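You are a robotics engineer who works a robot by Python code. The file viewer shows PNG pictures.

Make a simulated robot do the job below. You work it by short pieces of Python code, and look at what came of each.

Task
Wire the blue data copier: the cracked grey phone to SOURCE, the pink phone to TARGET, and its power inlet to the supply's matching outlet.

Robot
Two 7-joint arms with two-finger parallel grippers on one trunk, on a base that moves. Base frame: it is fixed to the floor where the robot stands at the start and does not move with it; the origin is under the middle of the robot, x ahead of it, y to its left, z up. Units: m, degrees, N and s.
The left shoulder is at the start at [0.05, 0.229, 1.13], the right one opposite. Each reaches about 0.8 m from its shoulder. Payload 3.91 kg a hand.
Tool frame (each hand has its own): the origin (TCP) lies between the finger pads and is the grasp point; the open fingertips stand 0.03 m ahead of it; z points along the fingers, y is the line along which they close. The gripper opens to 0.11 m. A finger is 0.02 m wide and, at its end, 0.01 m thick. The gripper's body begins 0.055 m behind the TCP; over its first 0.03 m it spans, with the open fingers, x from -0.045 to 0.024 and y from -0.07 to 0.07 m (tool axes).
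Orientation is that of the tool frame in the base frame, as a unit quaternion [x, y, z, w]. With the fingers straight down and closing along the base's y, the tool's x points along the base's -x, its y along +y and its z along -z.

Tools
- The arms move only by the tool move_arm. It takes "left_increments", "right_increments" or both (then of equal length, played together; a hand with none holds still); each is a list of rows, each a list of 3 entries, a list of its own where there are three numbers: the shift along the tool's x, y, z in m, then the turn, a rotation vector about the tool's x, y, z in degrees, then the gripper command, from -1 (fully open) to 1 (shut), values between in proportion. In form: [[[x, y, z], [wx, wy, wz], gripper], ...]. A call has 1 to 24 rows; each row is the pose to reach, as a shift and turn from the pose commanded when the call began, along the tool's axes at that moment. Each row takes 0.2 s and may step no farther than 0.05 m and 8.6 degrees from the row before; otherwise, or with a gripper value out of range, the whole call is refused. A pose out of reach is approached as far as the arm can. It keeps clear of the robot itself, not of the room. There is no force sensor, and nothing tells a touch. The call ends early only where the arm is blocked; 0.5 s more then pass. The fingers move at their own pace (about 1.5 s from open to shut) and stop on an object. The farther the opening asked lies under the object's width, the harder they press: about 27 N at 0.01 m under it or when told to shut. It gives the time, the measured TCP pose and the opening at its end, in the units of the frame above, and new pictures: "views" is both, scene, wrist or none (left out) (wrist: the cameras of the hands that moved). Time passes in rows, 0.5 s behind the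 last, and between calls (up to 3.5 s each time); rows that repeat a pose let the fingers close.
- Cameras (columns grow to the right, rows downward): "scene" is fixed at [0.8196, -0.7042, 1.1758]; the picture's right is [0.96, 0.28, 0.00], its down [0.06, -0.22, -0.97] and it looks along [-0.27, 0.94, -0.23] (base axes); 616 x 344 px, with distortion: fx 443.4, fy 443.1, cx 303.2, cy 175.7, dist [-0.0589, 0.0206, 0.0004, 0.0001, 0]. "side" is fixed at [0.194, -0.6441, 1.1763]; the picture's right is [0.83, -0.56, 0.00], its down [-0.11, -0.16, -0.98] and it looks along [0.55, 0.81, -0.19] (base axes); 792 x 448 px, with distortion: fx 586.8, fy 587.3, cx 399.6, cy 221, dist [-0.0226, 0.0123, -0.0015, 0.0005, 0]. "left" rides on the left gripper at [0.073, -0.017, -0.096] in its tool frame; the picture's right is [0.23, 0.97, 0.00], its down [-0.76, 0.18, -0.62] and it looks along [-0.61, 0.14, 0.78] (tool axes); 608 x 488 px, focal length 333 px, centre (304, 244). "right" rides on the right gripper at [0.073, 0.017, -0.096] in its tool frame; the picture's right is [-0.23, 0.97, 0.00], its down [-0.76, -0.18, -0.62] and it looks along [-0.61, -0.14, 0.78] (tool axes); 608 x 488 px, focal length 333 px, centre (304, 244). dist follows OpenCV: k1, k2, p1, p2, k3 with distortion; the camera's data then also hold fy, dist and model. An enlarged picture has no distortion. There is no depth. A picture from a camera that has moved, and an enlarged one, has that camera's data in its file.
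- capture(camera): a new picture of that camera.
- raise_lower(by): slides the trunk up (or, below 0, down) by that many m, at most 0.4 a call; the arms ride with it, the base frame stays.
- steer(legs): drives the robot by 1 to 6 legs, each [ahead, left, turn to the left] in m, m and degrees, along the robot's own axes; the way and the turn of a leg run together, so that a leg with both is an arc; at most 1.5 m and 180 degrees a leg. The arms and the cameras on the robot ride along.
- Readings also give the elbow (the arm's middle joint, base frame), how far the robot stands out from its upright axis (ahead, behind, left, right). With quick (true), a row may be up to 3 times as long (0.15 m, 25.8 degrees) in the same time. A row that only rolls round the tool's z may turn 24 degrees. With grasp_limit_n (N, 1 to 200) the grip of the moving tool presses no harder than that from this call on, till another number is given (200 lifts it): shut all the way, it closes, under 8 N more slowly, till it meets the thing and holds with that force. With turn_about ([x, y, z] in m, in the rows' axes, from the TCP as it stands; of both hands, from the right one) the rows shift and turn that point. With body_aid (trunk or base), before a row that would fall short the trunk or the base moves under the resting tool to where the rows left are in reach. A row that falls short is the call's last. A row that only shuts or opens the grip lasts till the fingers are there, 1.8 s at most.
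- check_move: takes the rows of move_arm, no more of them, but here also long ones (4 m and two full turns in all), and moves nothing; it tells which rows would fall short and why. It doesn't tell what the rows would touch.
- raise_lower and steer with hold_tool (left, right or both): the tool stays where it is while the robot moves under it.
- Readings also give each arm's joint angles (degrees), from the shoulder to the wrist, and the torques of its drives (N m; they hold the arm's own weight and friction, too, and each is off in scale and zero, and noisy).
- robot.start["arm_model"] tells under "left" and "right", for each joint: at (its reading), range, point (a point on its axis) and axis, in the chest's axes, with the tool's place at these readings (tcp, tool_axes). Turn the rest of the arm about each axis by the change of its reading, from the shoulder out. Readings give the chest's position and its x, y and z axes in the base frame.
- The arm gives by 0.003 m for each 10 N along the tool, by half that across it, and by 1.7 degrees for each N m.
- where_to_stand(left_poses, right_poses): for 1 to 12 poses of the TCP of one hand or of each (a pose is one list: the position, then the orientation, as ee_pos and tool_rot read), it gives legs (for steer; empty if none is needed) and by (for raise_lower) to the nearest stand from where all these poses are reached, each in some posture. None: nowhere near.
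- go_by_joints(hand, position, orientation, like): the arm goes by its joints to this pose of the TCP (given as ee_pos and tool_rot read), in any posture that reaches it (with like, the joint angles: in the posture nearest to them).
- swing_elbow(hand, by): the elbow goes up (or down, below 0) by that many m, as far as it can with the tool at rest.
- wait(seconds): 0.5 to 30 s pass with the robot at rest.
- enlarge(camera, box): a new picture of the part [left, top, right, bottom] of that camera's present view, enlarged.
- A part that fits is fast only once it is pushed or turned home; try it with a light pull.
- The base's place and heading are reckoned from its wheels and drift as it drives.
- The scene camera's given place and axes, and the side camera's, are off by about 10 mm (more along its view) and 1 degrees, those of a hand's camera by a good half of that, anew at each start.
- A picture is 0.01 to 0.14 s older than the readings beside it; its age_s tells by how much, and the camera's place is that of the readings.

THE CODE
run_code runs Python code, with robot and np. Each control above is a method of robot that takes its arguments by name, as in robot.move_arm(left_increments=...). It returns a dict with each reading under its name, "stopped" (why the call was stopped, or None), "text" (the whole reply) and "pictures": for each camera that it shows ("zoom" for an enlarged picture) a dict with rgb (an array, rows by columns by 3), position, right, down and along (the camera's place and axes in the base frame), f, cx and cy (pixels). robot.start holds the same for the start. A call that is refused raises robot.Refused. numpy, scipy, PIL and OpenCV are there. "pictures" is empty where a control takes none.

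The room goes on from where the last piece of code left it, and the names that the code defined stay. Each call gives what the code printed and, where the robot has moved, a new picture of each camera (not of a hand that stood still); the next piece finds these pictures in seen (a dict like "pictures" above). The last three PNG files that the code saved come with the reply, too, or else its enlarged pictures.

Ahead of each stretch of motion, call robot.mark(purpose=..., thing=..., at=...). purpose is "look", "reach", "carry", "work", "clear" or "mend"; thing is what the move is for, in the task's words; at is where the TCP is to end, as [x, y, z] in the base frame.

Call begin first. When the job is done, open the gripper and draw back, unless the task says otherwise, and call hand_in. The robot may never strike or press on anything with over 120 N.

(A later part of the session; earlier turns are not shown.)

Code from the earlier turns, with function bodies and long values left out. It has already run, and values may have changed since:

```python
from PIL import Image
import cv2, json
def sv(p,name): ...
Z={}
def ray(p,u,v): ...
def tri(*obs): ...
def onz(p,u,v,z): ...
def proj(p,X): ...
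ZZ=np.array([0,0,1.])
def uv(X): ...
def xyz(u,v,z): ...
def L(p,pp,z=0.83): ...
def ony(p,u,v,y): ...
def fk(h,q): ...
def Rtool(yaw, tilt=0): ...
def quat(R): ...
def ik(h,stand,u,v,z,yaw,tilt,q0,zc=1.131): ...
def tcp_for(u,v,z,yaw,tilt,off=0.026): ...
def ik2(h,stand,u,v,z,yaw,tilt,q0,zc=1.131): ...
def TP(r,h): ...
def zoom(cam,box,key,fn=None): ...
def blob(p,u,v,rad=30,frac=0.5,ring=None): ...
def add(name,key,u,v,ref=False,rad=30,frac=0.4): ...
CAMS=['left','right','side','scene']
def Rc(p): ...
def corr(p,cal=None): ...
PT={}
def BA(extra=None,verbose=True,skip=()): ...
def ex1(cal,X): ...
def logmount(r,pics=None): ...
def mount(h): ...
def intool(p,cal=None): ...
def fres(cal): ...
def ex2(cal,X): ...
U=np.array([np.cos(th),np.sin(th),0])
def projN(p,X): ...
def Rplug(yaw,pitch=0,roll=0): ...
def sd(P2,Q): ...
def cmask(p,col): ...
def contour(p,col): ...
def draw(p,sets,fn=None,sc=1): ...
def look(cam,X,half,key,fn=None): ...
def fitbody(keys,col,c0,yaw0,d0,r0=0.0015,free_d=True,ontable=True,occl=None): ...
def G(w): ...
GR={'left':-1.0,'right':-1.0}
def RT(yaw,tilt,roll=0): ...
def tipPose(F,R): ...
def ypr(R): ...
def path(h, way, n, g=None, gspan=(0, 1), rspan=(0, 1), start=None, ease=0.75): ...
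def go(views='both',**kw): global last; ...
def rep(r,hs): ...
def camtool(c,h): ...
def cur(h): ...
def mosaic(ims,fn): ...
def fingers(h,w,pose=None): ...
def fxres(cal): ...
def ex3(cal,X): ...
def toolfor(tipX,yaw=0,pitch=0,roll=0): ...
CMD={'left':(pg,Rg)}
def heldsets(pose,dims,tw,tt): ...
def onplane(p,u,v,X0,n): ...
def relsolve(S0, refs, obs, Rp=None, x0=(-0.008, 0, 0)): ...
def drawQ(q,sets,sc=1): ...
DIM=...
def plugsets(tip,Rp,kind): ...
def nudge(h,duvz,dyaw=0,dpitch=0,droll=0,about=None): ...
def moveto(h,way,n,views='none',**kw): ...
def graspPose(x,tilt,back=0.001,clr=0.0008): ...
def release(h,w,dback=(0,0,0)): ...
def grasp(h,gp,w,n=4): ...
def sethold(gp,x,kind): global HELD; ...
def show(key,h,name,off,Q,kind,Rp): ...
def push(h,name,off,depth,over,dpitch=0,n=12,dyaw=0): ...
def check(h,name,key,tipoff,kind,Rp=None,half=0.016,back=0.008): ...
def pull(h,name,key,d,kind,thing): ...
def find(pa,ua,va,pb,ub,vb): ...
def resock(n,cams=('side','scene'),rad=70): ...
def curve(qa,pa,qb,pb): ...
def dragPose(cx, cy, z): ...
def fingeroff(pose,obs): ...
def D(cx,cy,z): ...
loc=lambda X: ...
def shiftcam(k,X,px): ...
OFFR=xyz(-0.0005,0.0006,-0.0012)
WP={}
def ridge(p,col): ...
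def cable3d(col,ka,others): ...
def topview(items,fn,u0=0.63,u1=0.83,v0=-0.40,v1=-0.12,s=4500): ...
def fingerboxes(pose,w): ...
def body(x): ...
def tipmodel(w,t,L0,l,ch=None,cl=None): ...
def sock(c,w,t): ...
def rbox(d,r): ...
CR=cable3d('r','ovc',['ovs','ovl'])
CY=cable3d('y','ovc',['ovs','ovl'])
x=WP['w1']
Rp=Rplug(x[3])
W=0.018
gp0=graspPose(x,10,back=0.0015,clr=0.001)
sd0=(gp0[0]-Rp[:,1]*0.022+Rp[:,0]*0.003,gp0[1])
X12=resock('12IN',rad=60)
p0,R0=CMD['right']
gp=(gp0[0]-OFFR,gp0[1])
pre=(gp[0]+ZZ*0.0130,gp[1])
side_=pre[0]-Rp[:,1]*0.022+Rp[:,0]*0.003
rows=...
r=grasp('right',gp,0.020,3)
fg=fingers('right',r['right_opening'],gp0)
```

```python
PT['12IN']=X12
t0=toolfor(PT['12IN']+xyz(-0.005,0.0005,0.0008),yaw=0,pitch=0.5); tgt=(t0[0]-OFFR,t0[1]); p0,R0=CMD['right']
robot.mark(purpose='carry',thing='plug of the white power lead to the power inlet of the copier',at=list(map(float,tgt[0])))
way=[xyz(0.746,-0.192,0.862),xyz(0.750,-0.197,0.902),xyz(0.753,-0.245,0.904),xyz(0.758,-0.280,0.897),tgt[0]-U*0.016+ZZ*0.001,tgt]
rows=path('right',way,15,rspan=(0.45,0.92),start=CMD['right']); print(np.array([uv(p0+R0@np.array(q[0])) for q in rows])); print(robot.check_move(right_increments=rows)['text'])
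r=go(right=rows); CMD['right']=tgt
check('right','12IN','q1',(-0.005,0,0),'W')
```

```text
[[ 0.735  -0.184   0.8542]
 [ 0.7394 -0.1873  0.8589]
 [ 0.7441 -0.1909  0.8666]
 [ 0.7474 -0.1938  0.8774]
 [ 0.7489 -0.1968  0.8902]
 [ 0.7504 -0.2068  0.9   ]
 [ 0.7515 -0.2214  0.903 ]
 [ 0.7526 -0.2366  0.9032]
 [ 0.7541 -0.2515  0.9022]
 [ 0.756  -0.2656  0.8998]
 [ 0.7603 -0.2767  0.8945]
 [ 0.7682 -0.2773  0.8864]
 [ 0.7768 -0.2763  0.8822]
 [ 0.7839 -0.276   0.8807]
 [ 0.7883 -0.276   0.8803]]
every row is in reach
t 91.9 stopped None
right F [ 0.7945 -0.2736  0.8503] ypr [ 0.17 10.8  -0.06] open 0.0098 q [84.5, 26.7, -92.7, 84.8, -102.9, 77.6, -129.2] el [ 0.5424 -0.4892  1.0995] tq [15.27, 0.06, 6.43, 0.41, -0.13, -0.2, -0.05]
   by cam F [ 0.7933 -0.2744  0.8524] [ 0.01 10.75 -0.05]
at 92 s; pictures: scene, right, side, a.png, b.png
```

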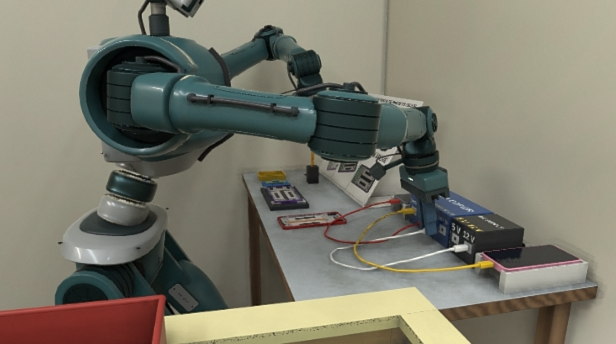

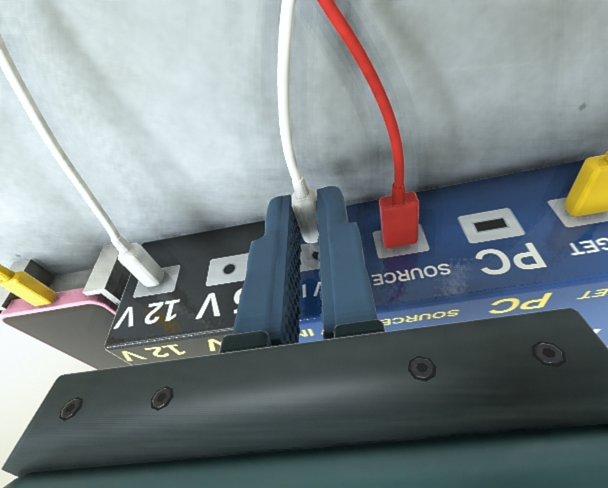

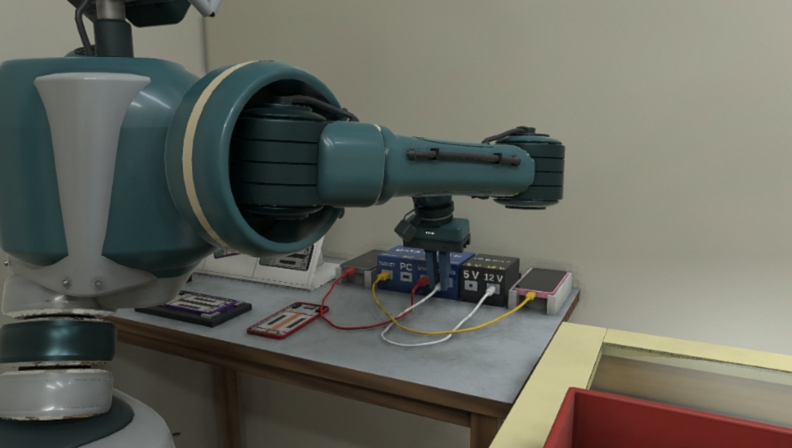

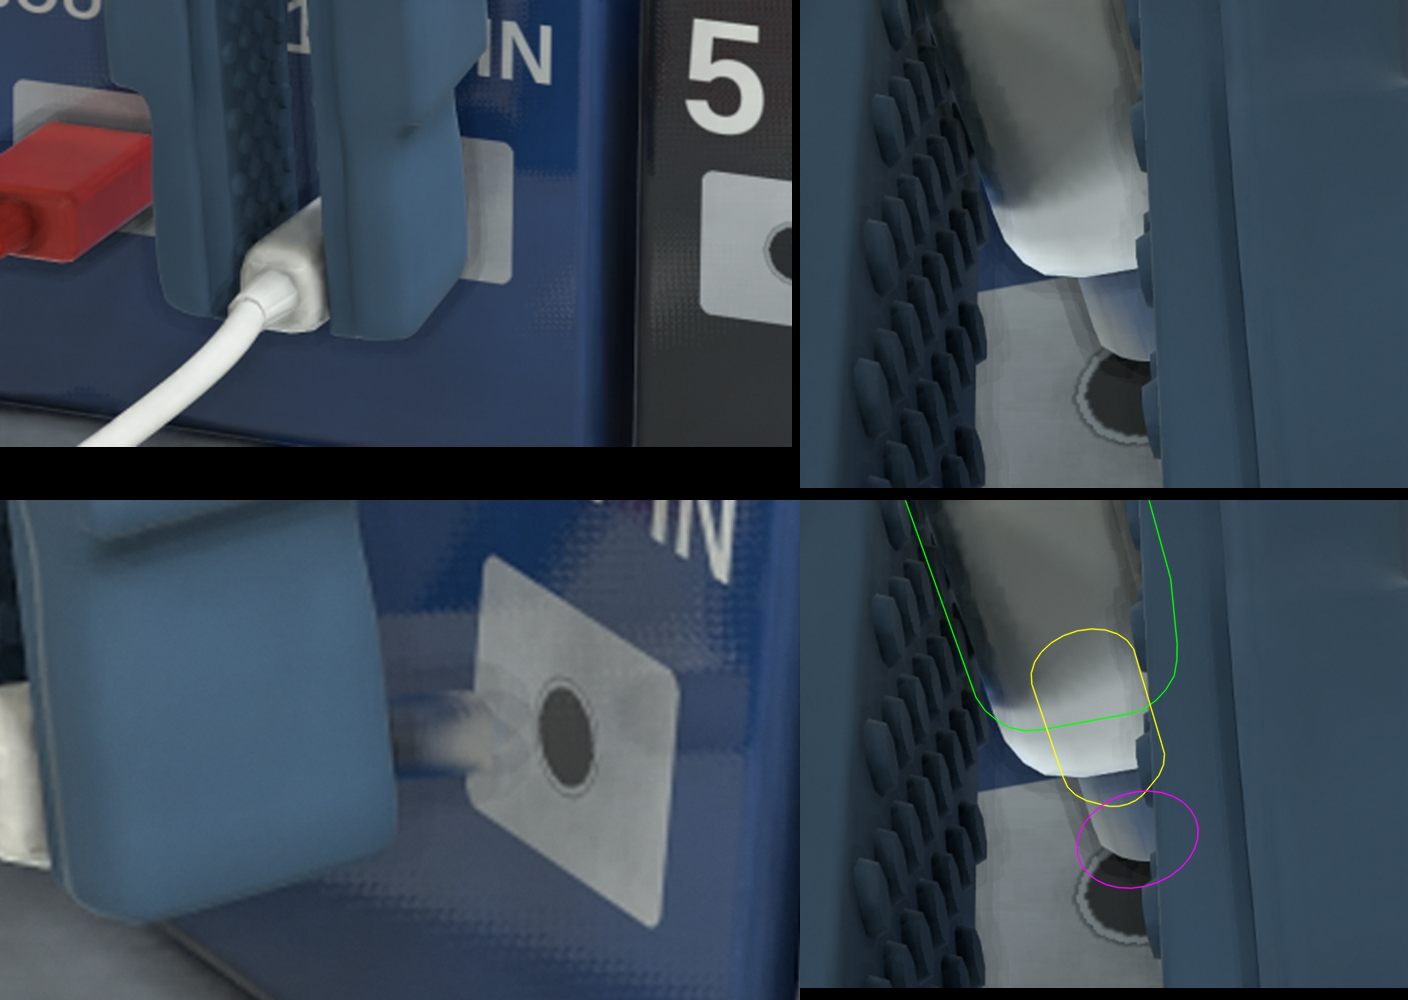

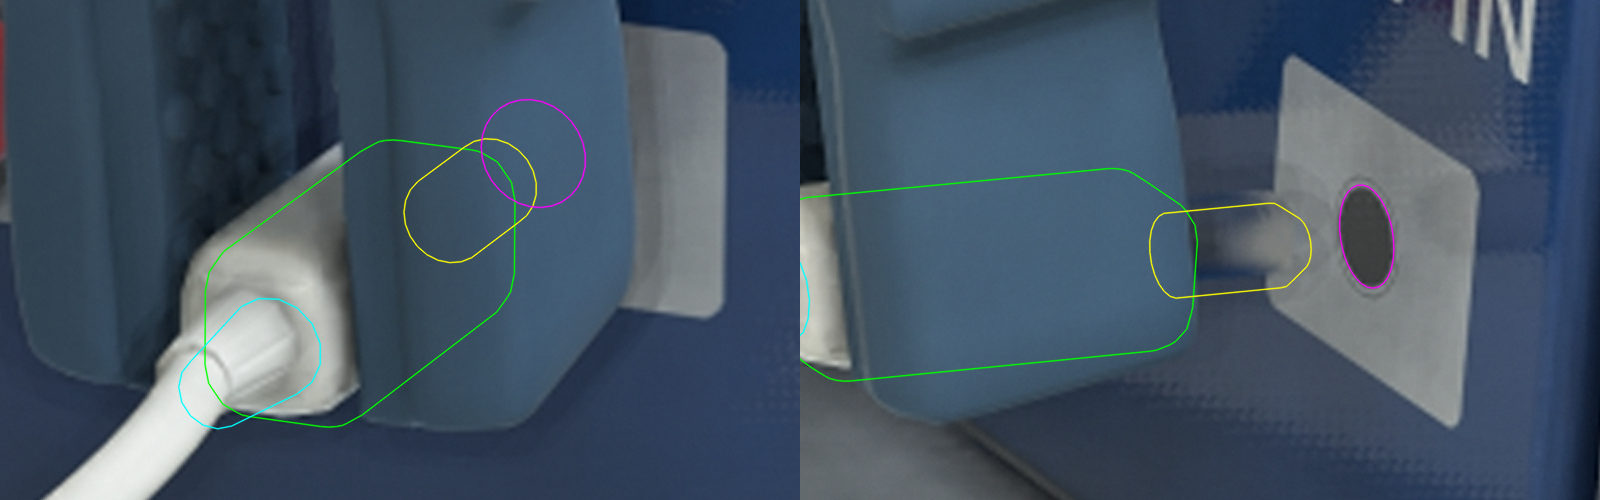

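```python
robot.mark(purpose='work',thing='push the white power lead into the power inlet',at=list(map(float,CMD['right'][0]+U*0.014)))
r=push('right','12IN',(-0.005,0.00135,0.0004),0.009,0.0076,n=11)
check('right','12IN','q2',(0.009,0,0),'W')
```

```text
t 94.3 stopped None
right F [ 0.8068 -0.2759  0.8513] ypr [ 0.26  9.6  -0.1 ] open 0.0098 q [84.4, 24.1, -92.3, 78.6, -101.2, 78.0, -133.3] el [ 0.5501 -0.4773  1.096 ] tq [20.42, 0.78, 8.78, -2.54, -2.7, -2.93, -0.02]
cmd [ 0.8155 -0.2773  0.8504] [ 0.     10.8295 -0.    ]
at 94 s; pictures: scene, right, side, a.png, b.png
```

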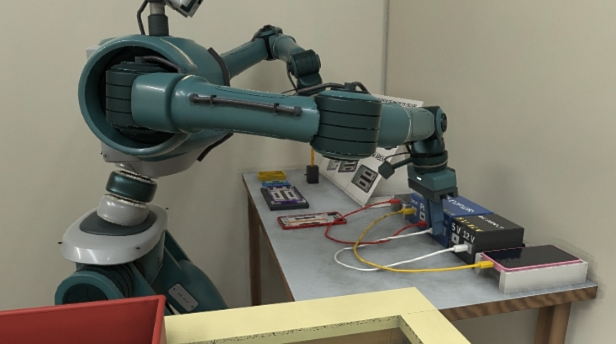

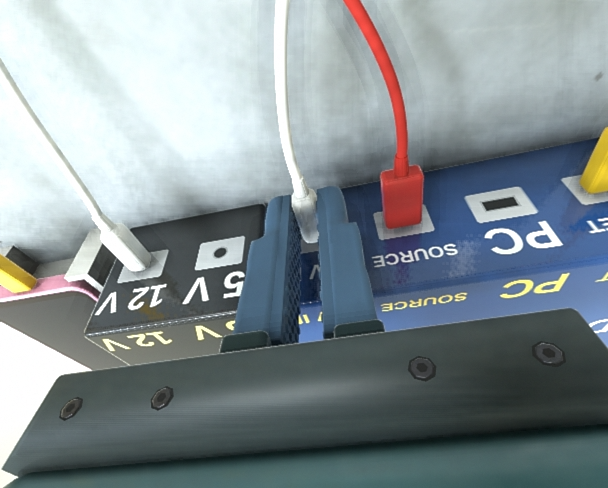

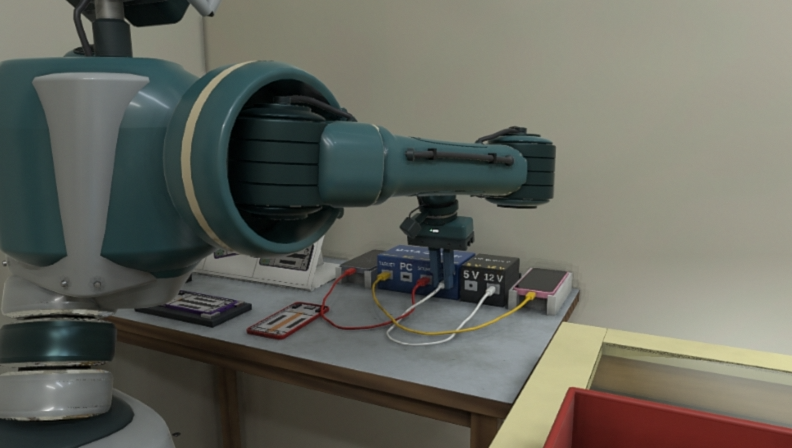

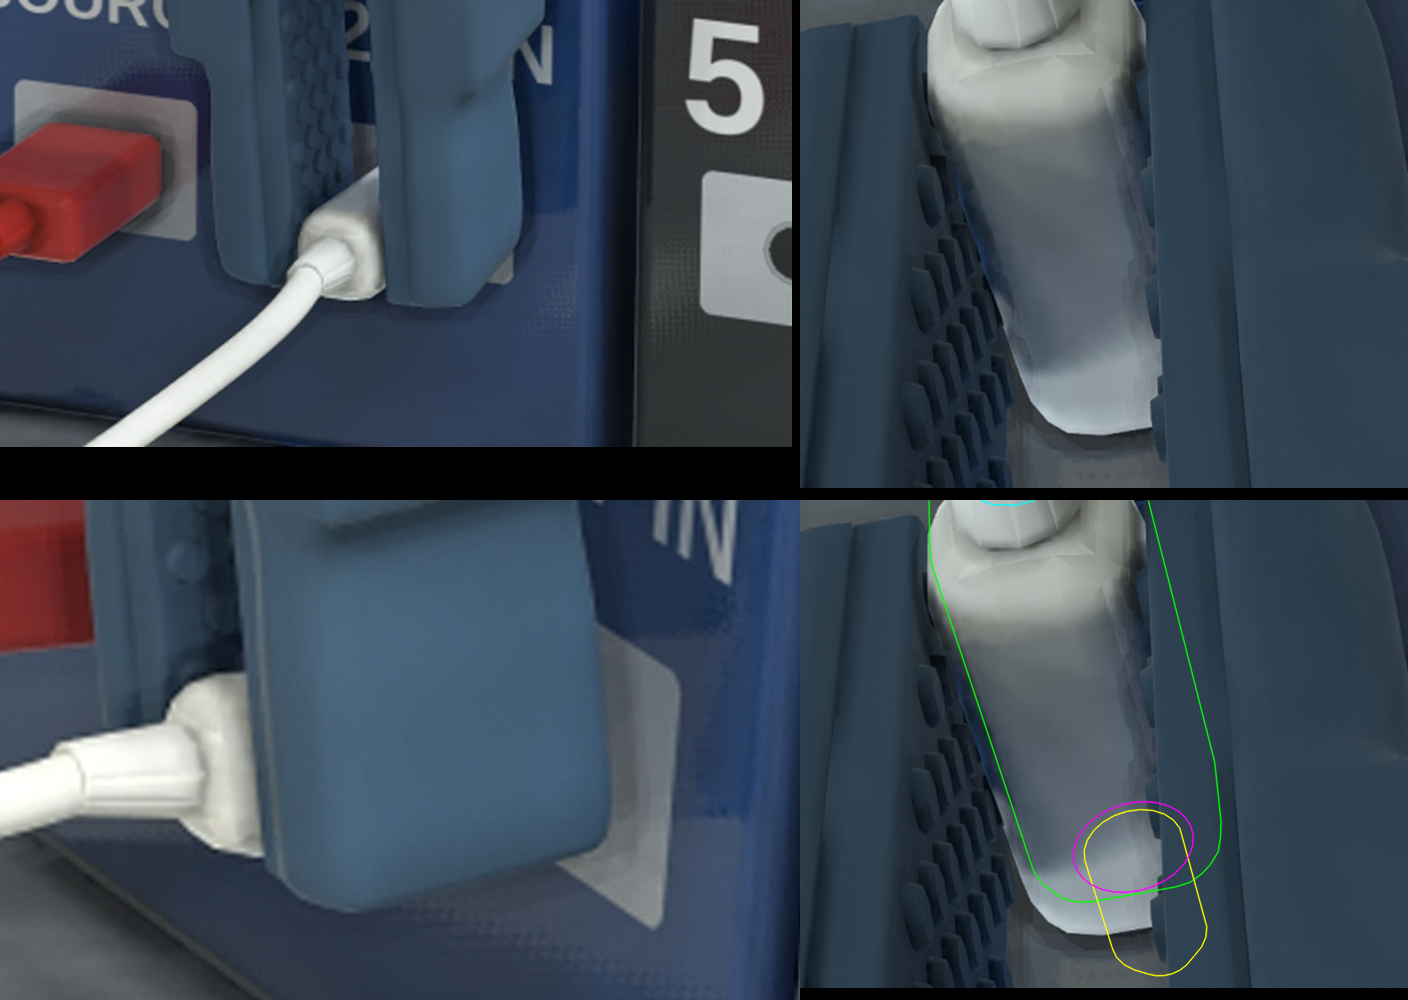

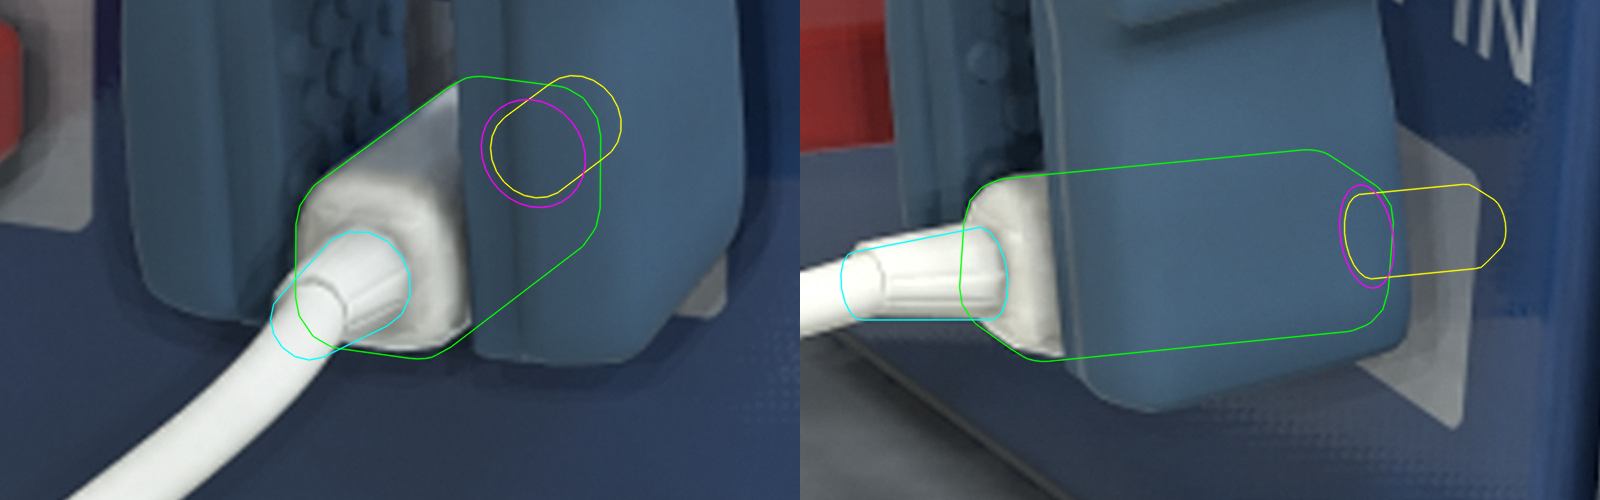

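```python
r=pull('right','12IN','q3',0.0098,'W','the white power lead at the power inlet')
```

```text
t 95.3 stopped None
right F [ 0.8068 -0.276   0.8509] ypr [ 0.17 10.8  -0.06] open 0.0098 q [84.4, 25.2, -92.4, 80.8, -102.4, 77.1, -131.8] el [ 0.548  -0.4813  1.1011] tq [14.85, 1.31, 5.93, 0.32, -0.04, 0.56, 0.07]
cmd [ 0.8057 -0.2773  0.8504]
at 95 s; pictures: scene, side, a.png, b.png
```

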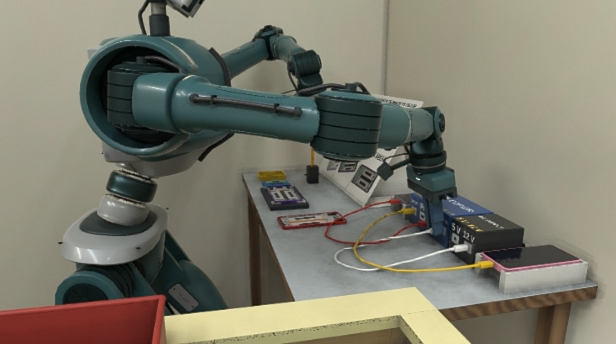

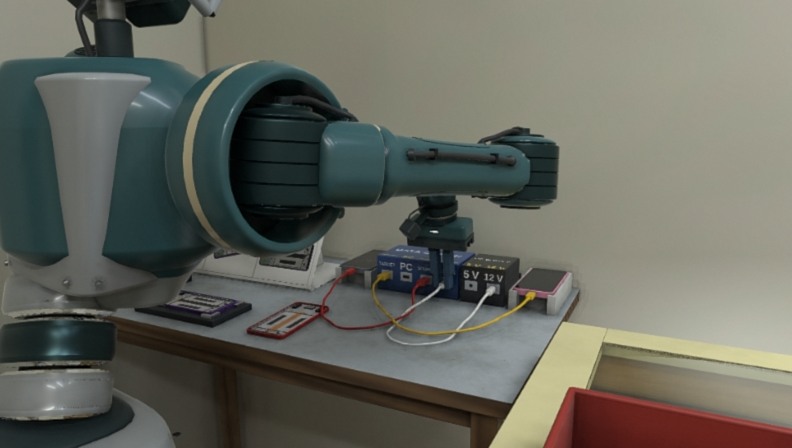

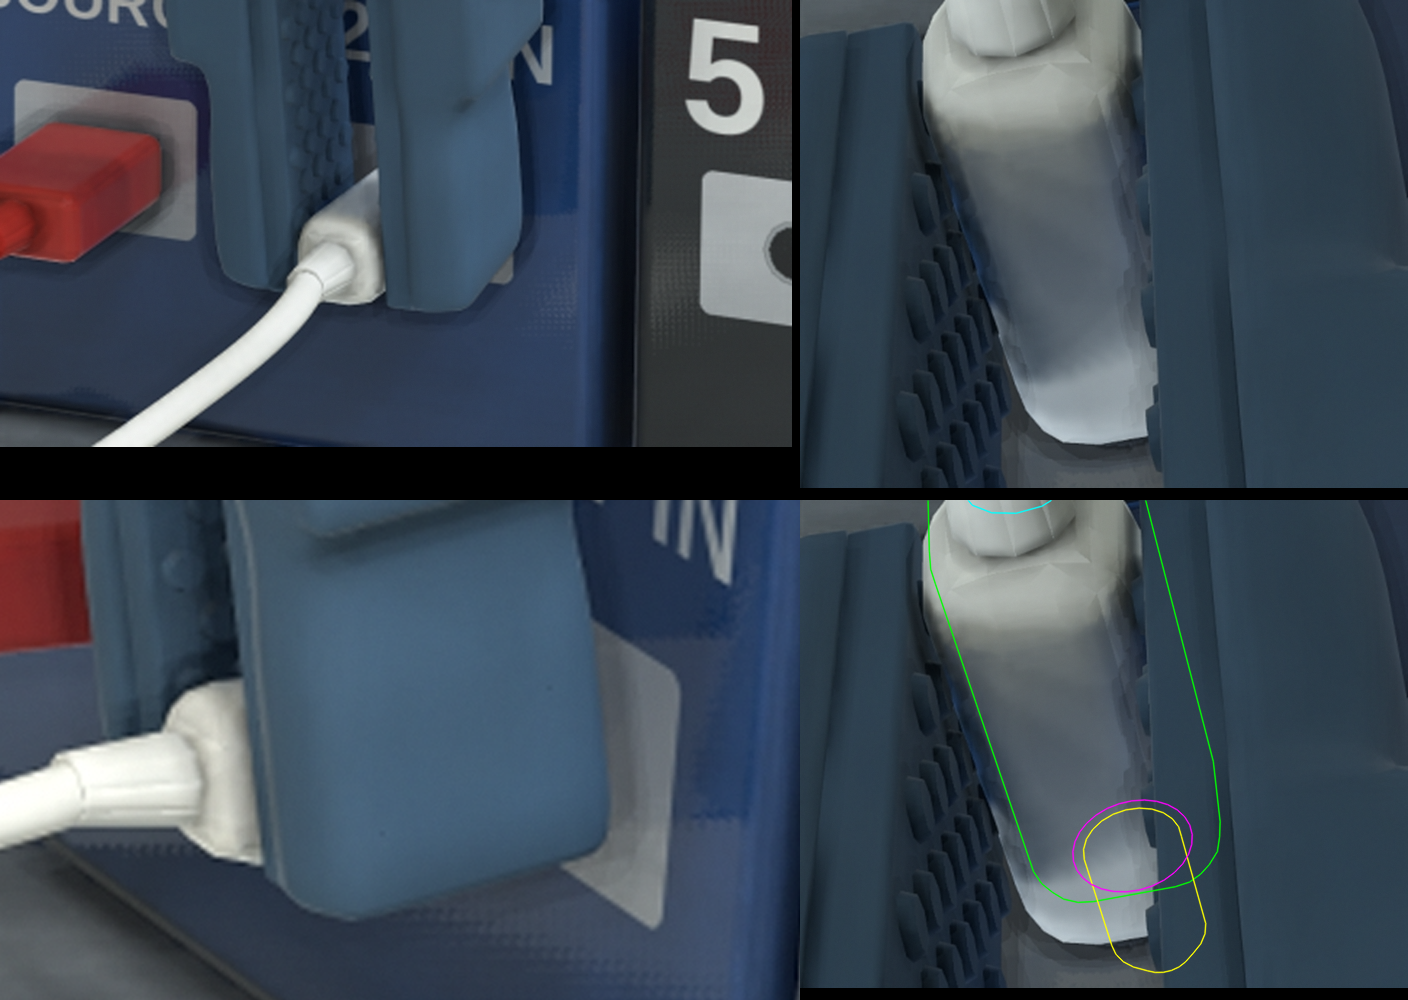

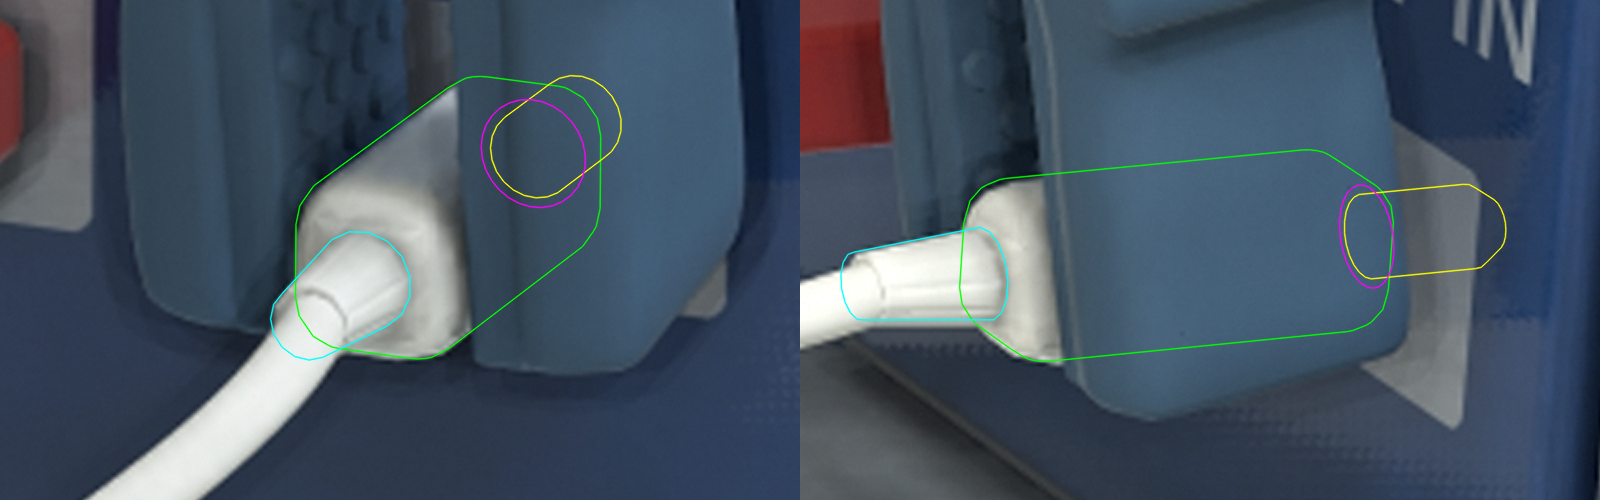

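```python
p0,R0=CMD['right']; end=tipPose(xyz(0.68,-0.29,0.985),RT(0,10))
robot.mark(purpose='clear',thing='plug of the white power lead in the power inlet',at=list(map(float,end[0])))
release('right',0.020)
Rr=path('right',[p0+ZZ*0.07-U*0.012,end],12,g=-1.0,gspan=(0.35,0.95),start=CMD['right'])
Lr=[[[0,0,0],[0,0,0],float(GR['left']+(-1-GR['left'])*np.clip((i-3)/8,0,1))] for i in range(12)]
r=go(right=Rr,left=Lr); CMD['right']=end
names=['grey','SOURCE','pink','TARGET','12IN','12V']
for cam,fn in(('scene','a.png'),('side','b.png')):
    ims=[look(cam,PT[n]-U*0.012,0.03,'f'+n+cam)['rgb'] for n in names]
    ims=[cv2.resize(i,(616,346),interpolation=cv2.INTER_AREA) for i in ims]
    Image.fromarray(np.vstack([np.hstack(ims[0:2]),np.hstack(ims[2:4]),np.hstack(ims[4:6])])).save(fn)
zoom('side',[230,230,590,400],'fin','c.png')
```

```text
t 95.9 stopped None
right F [ 0.8045 -0.2761  0.85  ] ypr [ 0.17 11.05 -0.01] open 0.02 q [84.3, 25.6, -92.4, 81.4, -102.6, 77.0, -131.5] el [ 0.5471 -0.4826  1.0988] tq [15.48, -0.96, 6.31, 0.36, -0.07, -0.03, 0.05]
t 98.7 stopped None
left F [0.6631 0.0003 0.9606] ypr [-25.03  15.19   0.03] open 0.11 q [121.7, 48.4, -114.0, 132.3, -88.3, 70.3, -114.4] el [0.5737 0.3144 1.2352] tq [6.9, -2.74, 6.75, -1.88, -0.19, -0.2, 0.0]
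   by cam F [0.6641 0.0007 0.9597] [-25.1   15.08   0.06]
right F [ 0.6785 -0.2917  0.9857] ypr [0.02 9.88 0.08] open 0.1098 q [97.8, 41.3, -84.9, 113.2, -89.3, 92.6, -116.9] el [ 0.4936 -0.5503  1.1641] tq [11.96, -1.47, 6.22, -0.34, 0.02, -0.04, -0.02]
   by cam F [ 0.6783 -0.2905  0.9864] [0.03 9.77 0.21]
at 99 s; pictures: scene, right, left, side, a.png, b.png, c.png
```

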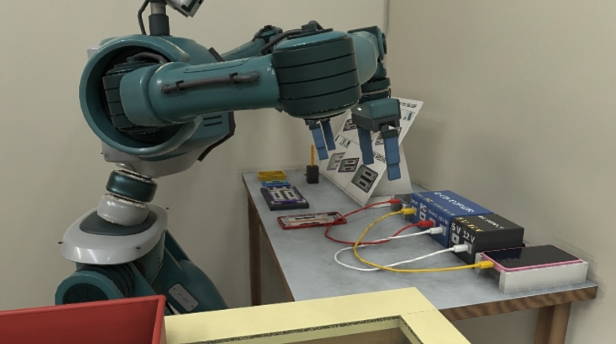

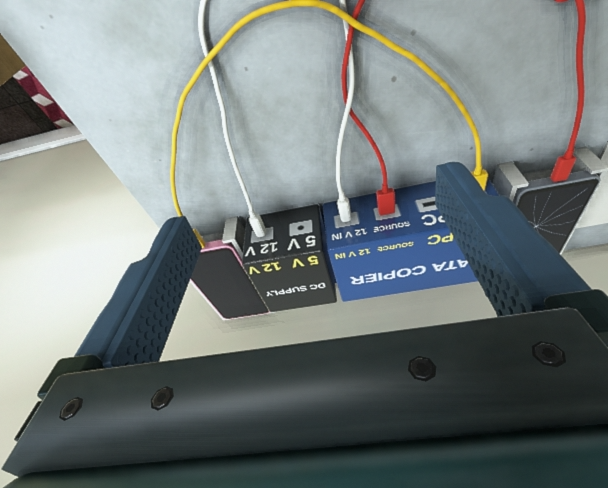

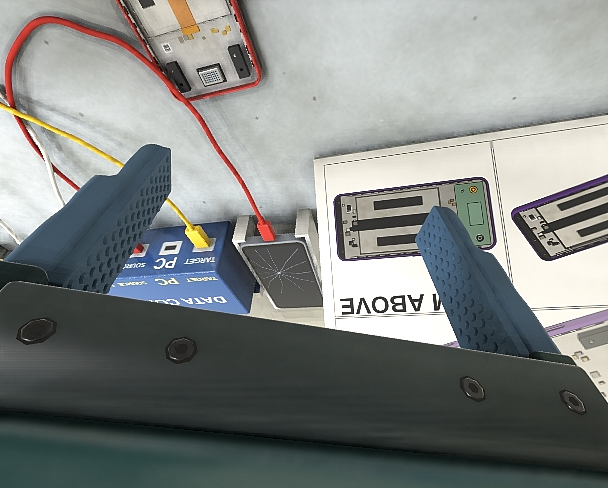

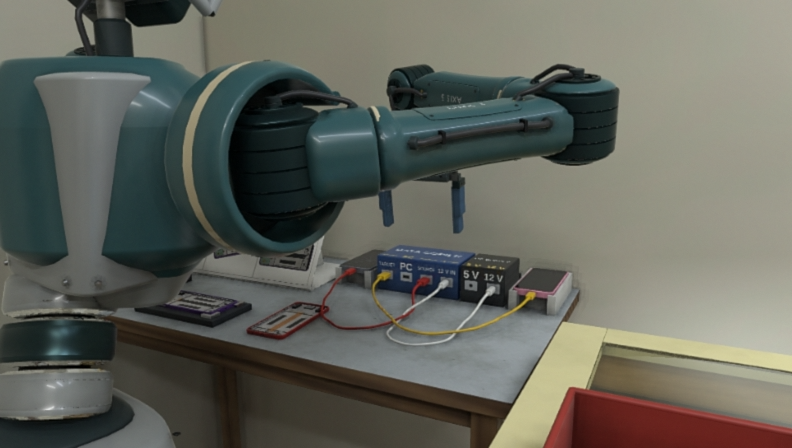

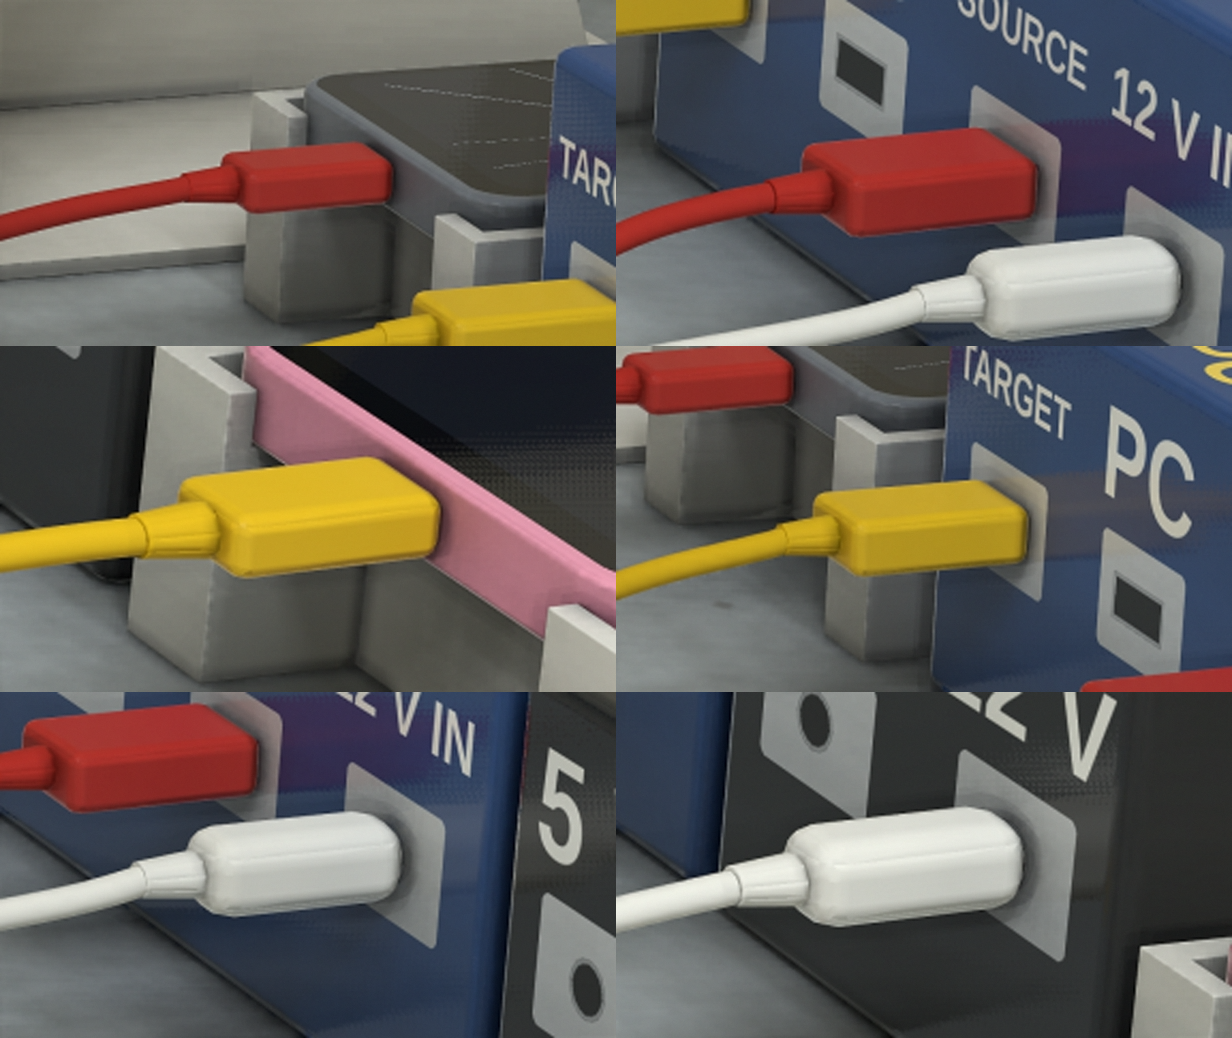

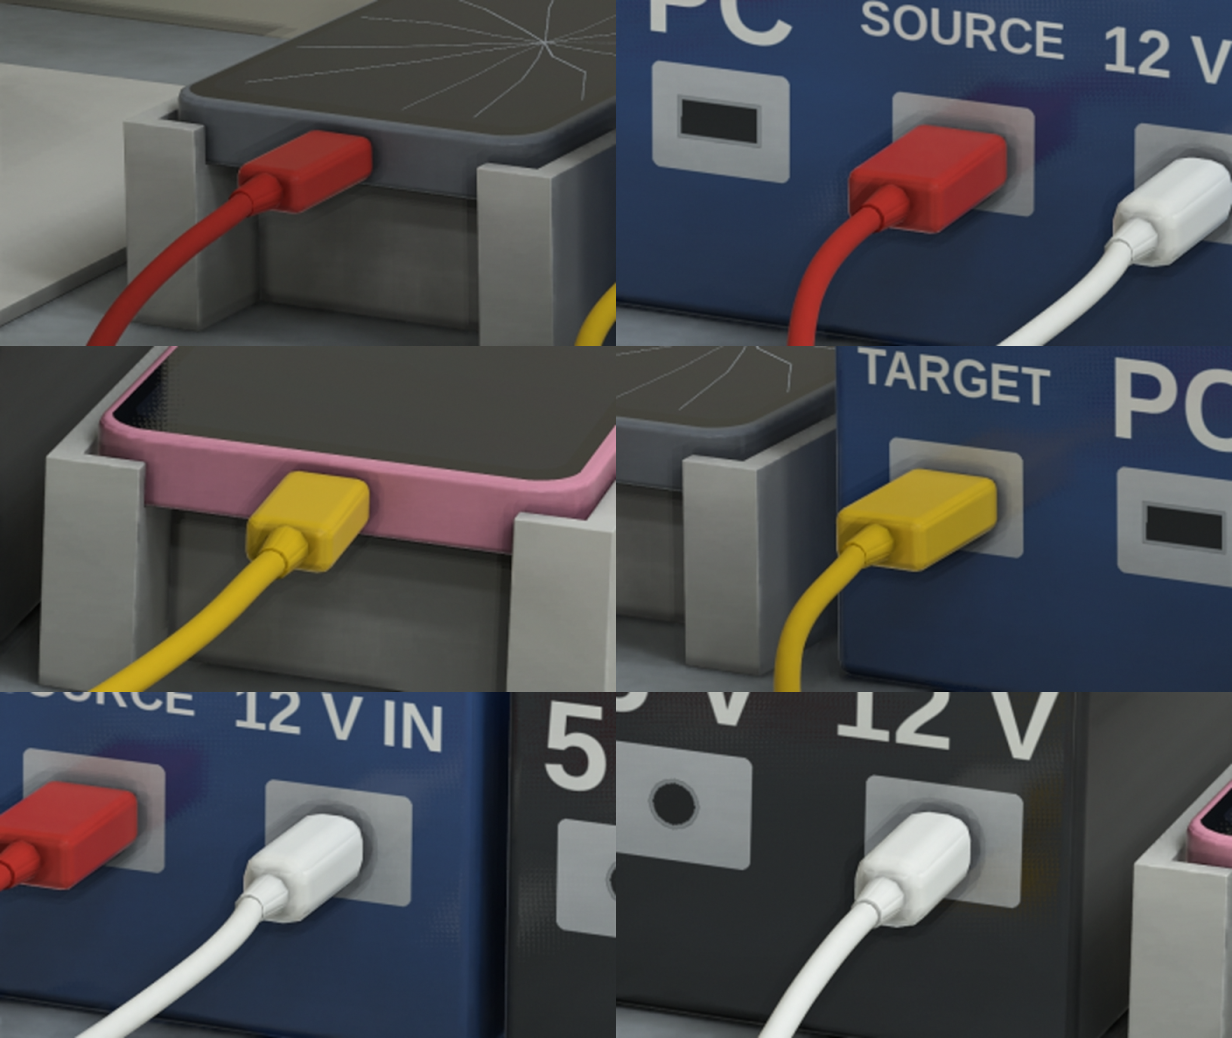

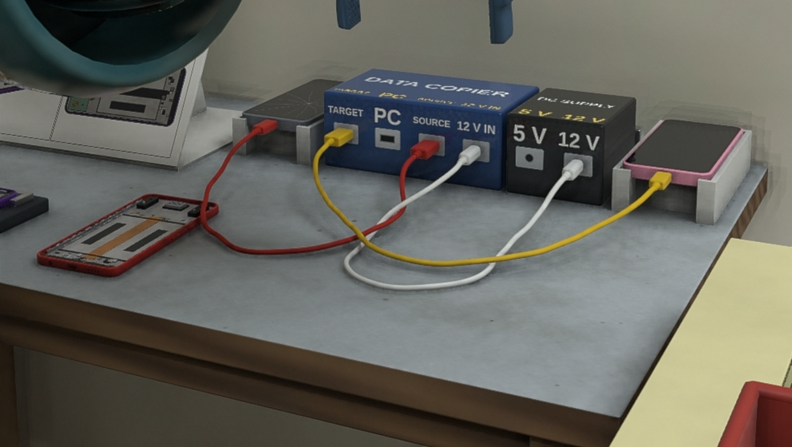

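Request:
hand_in()

```text
Handed in.
```

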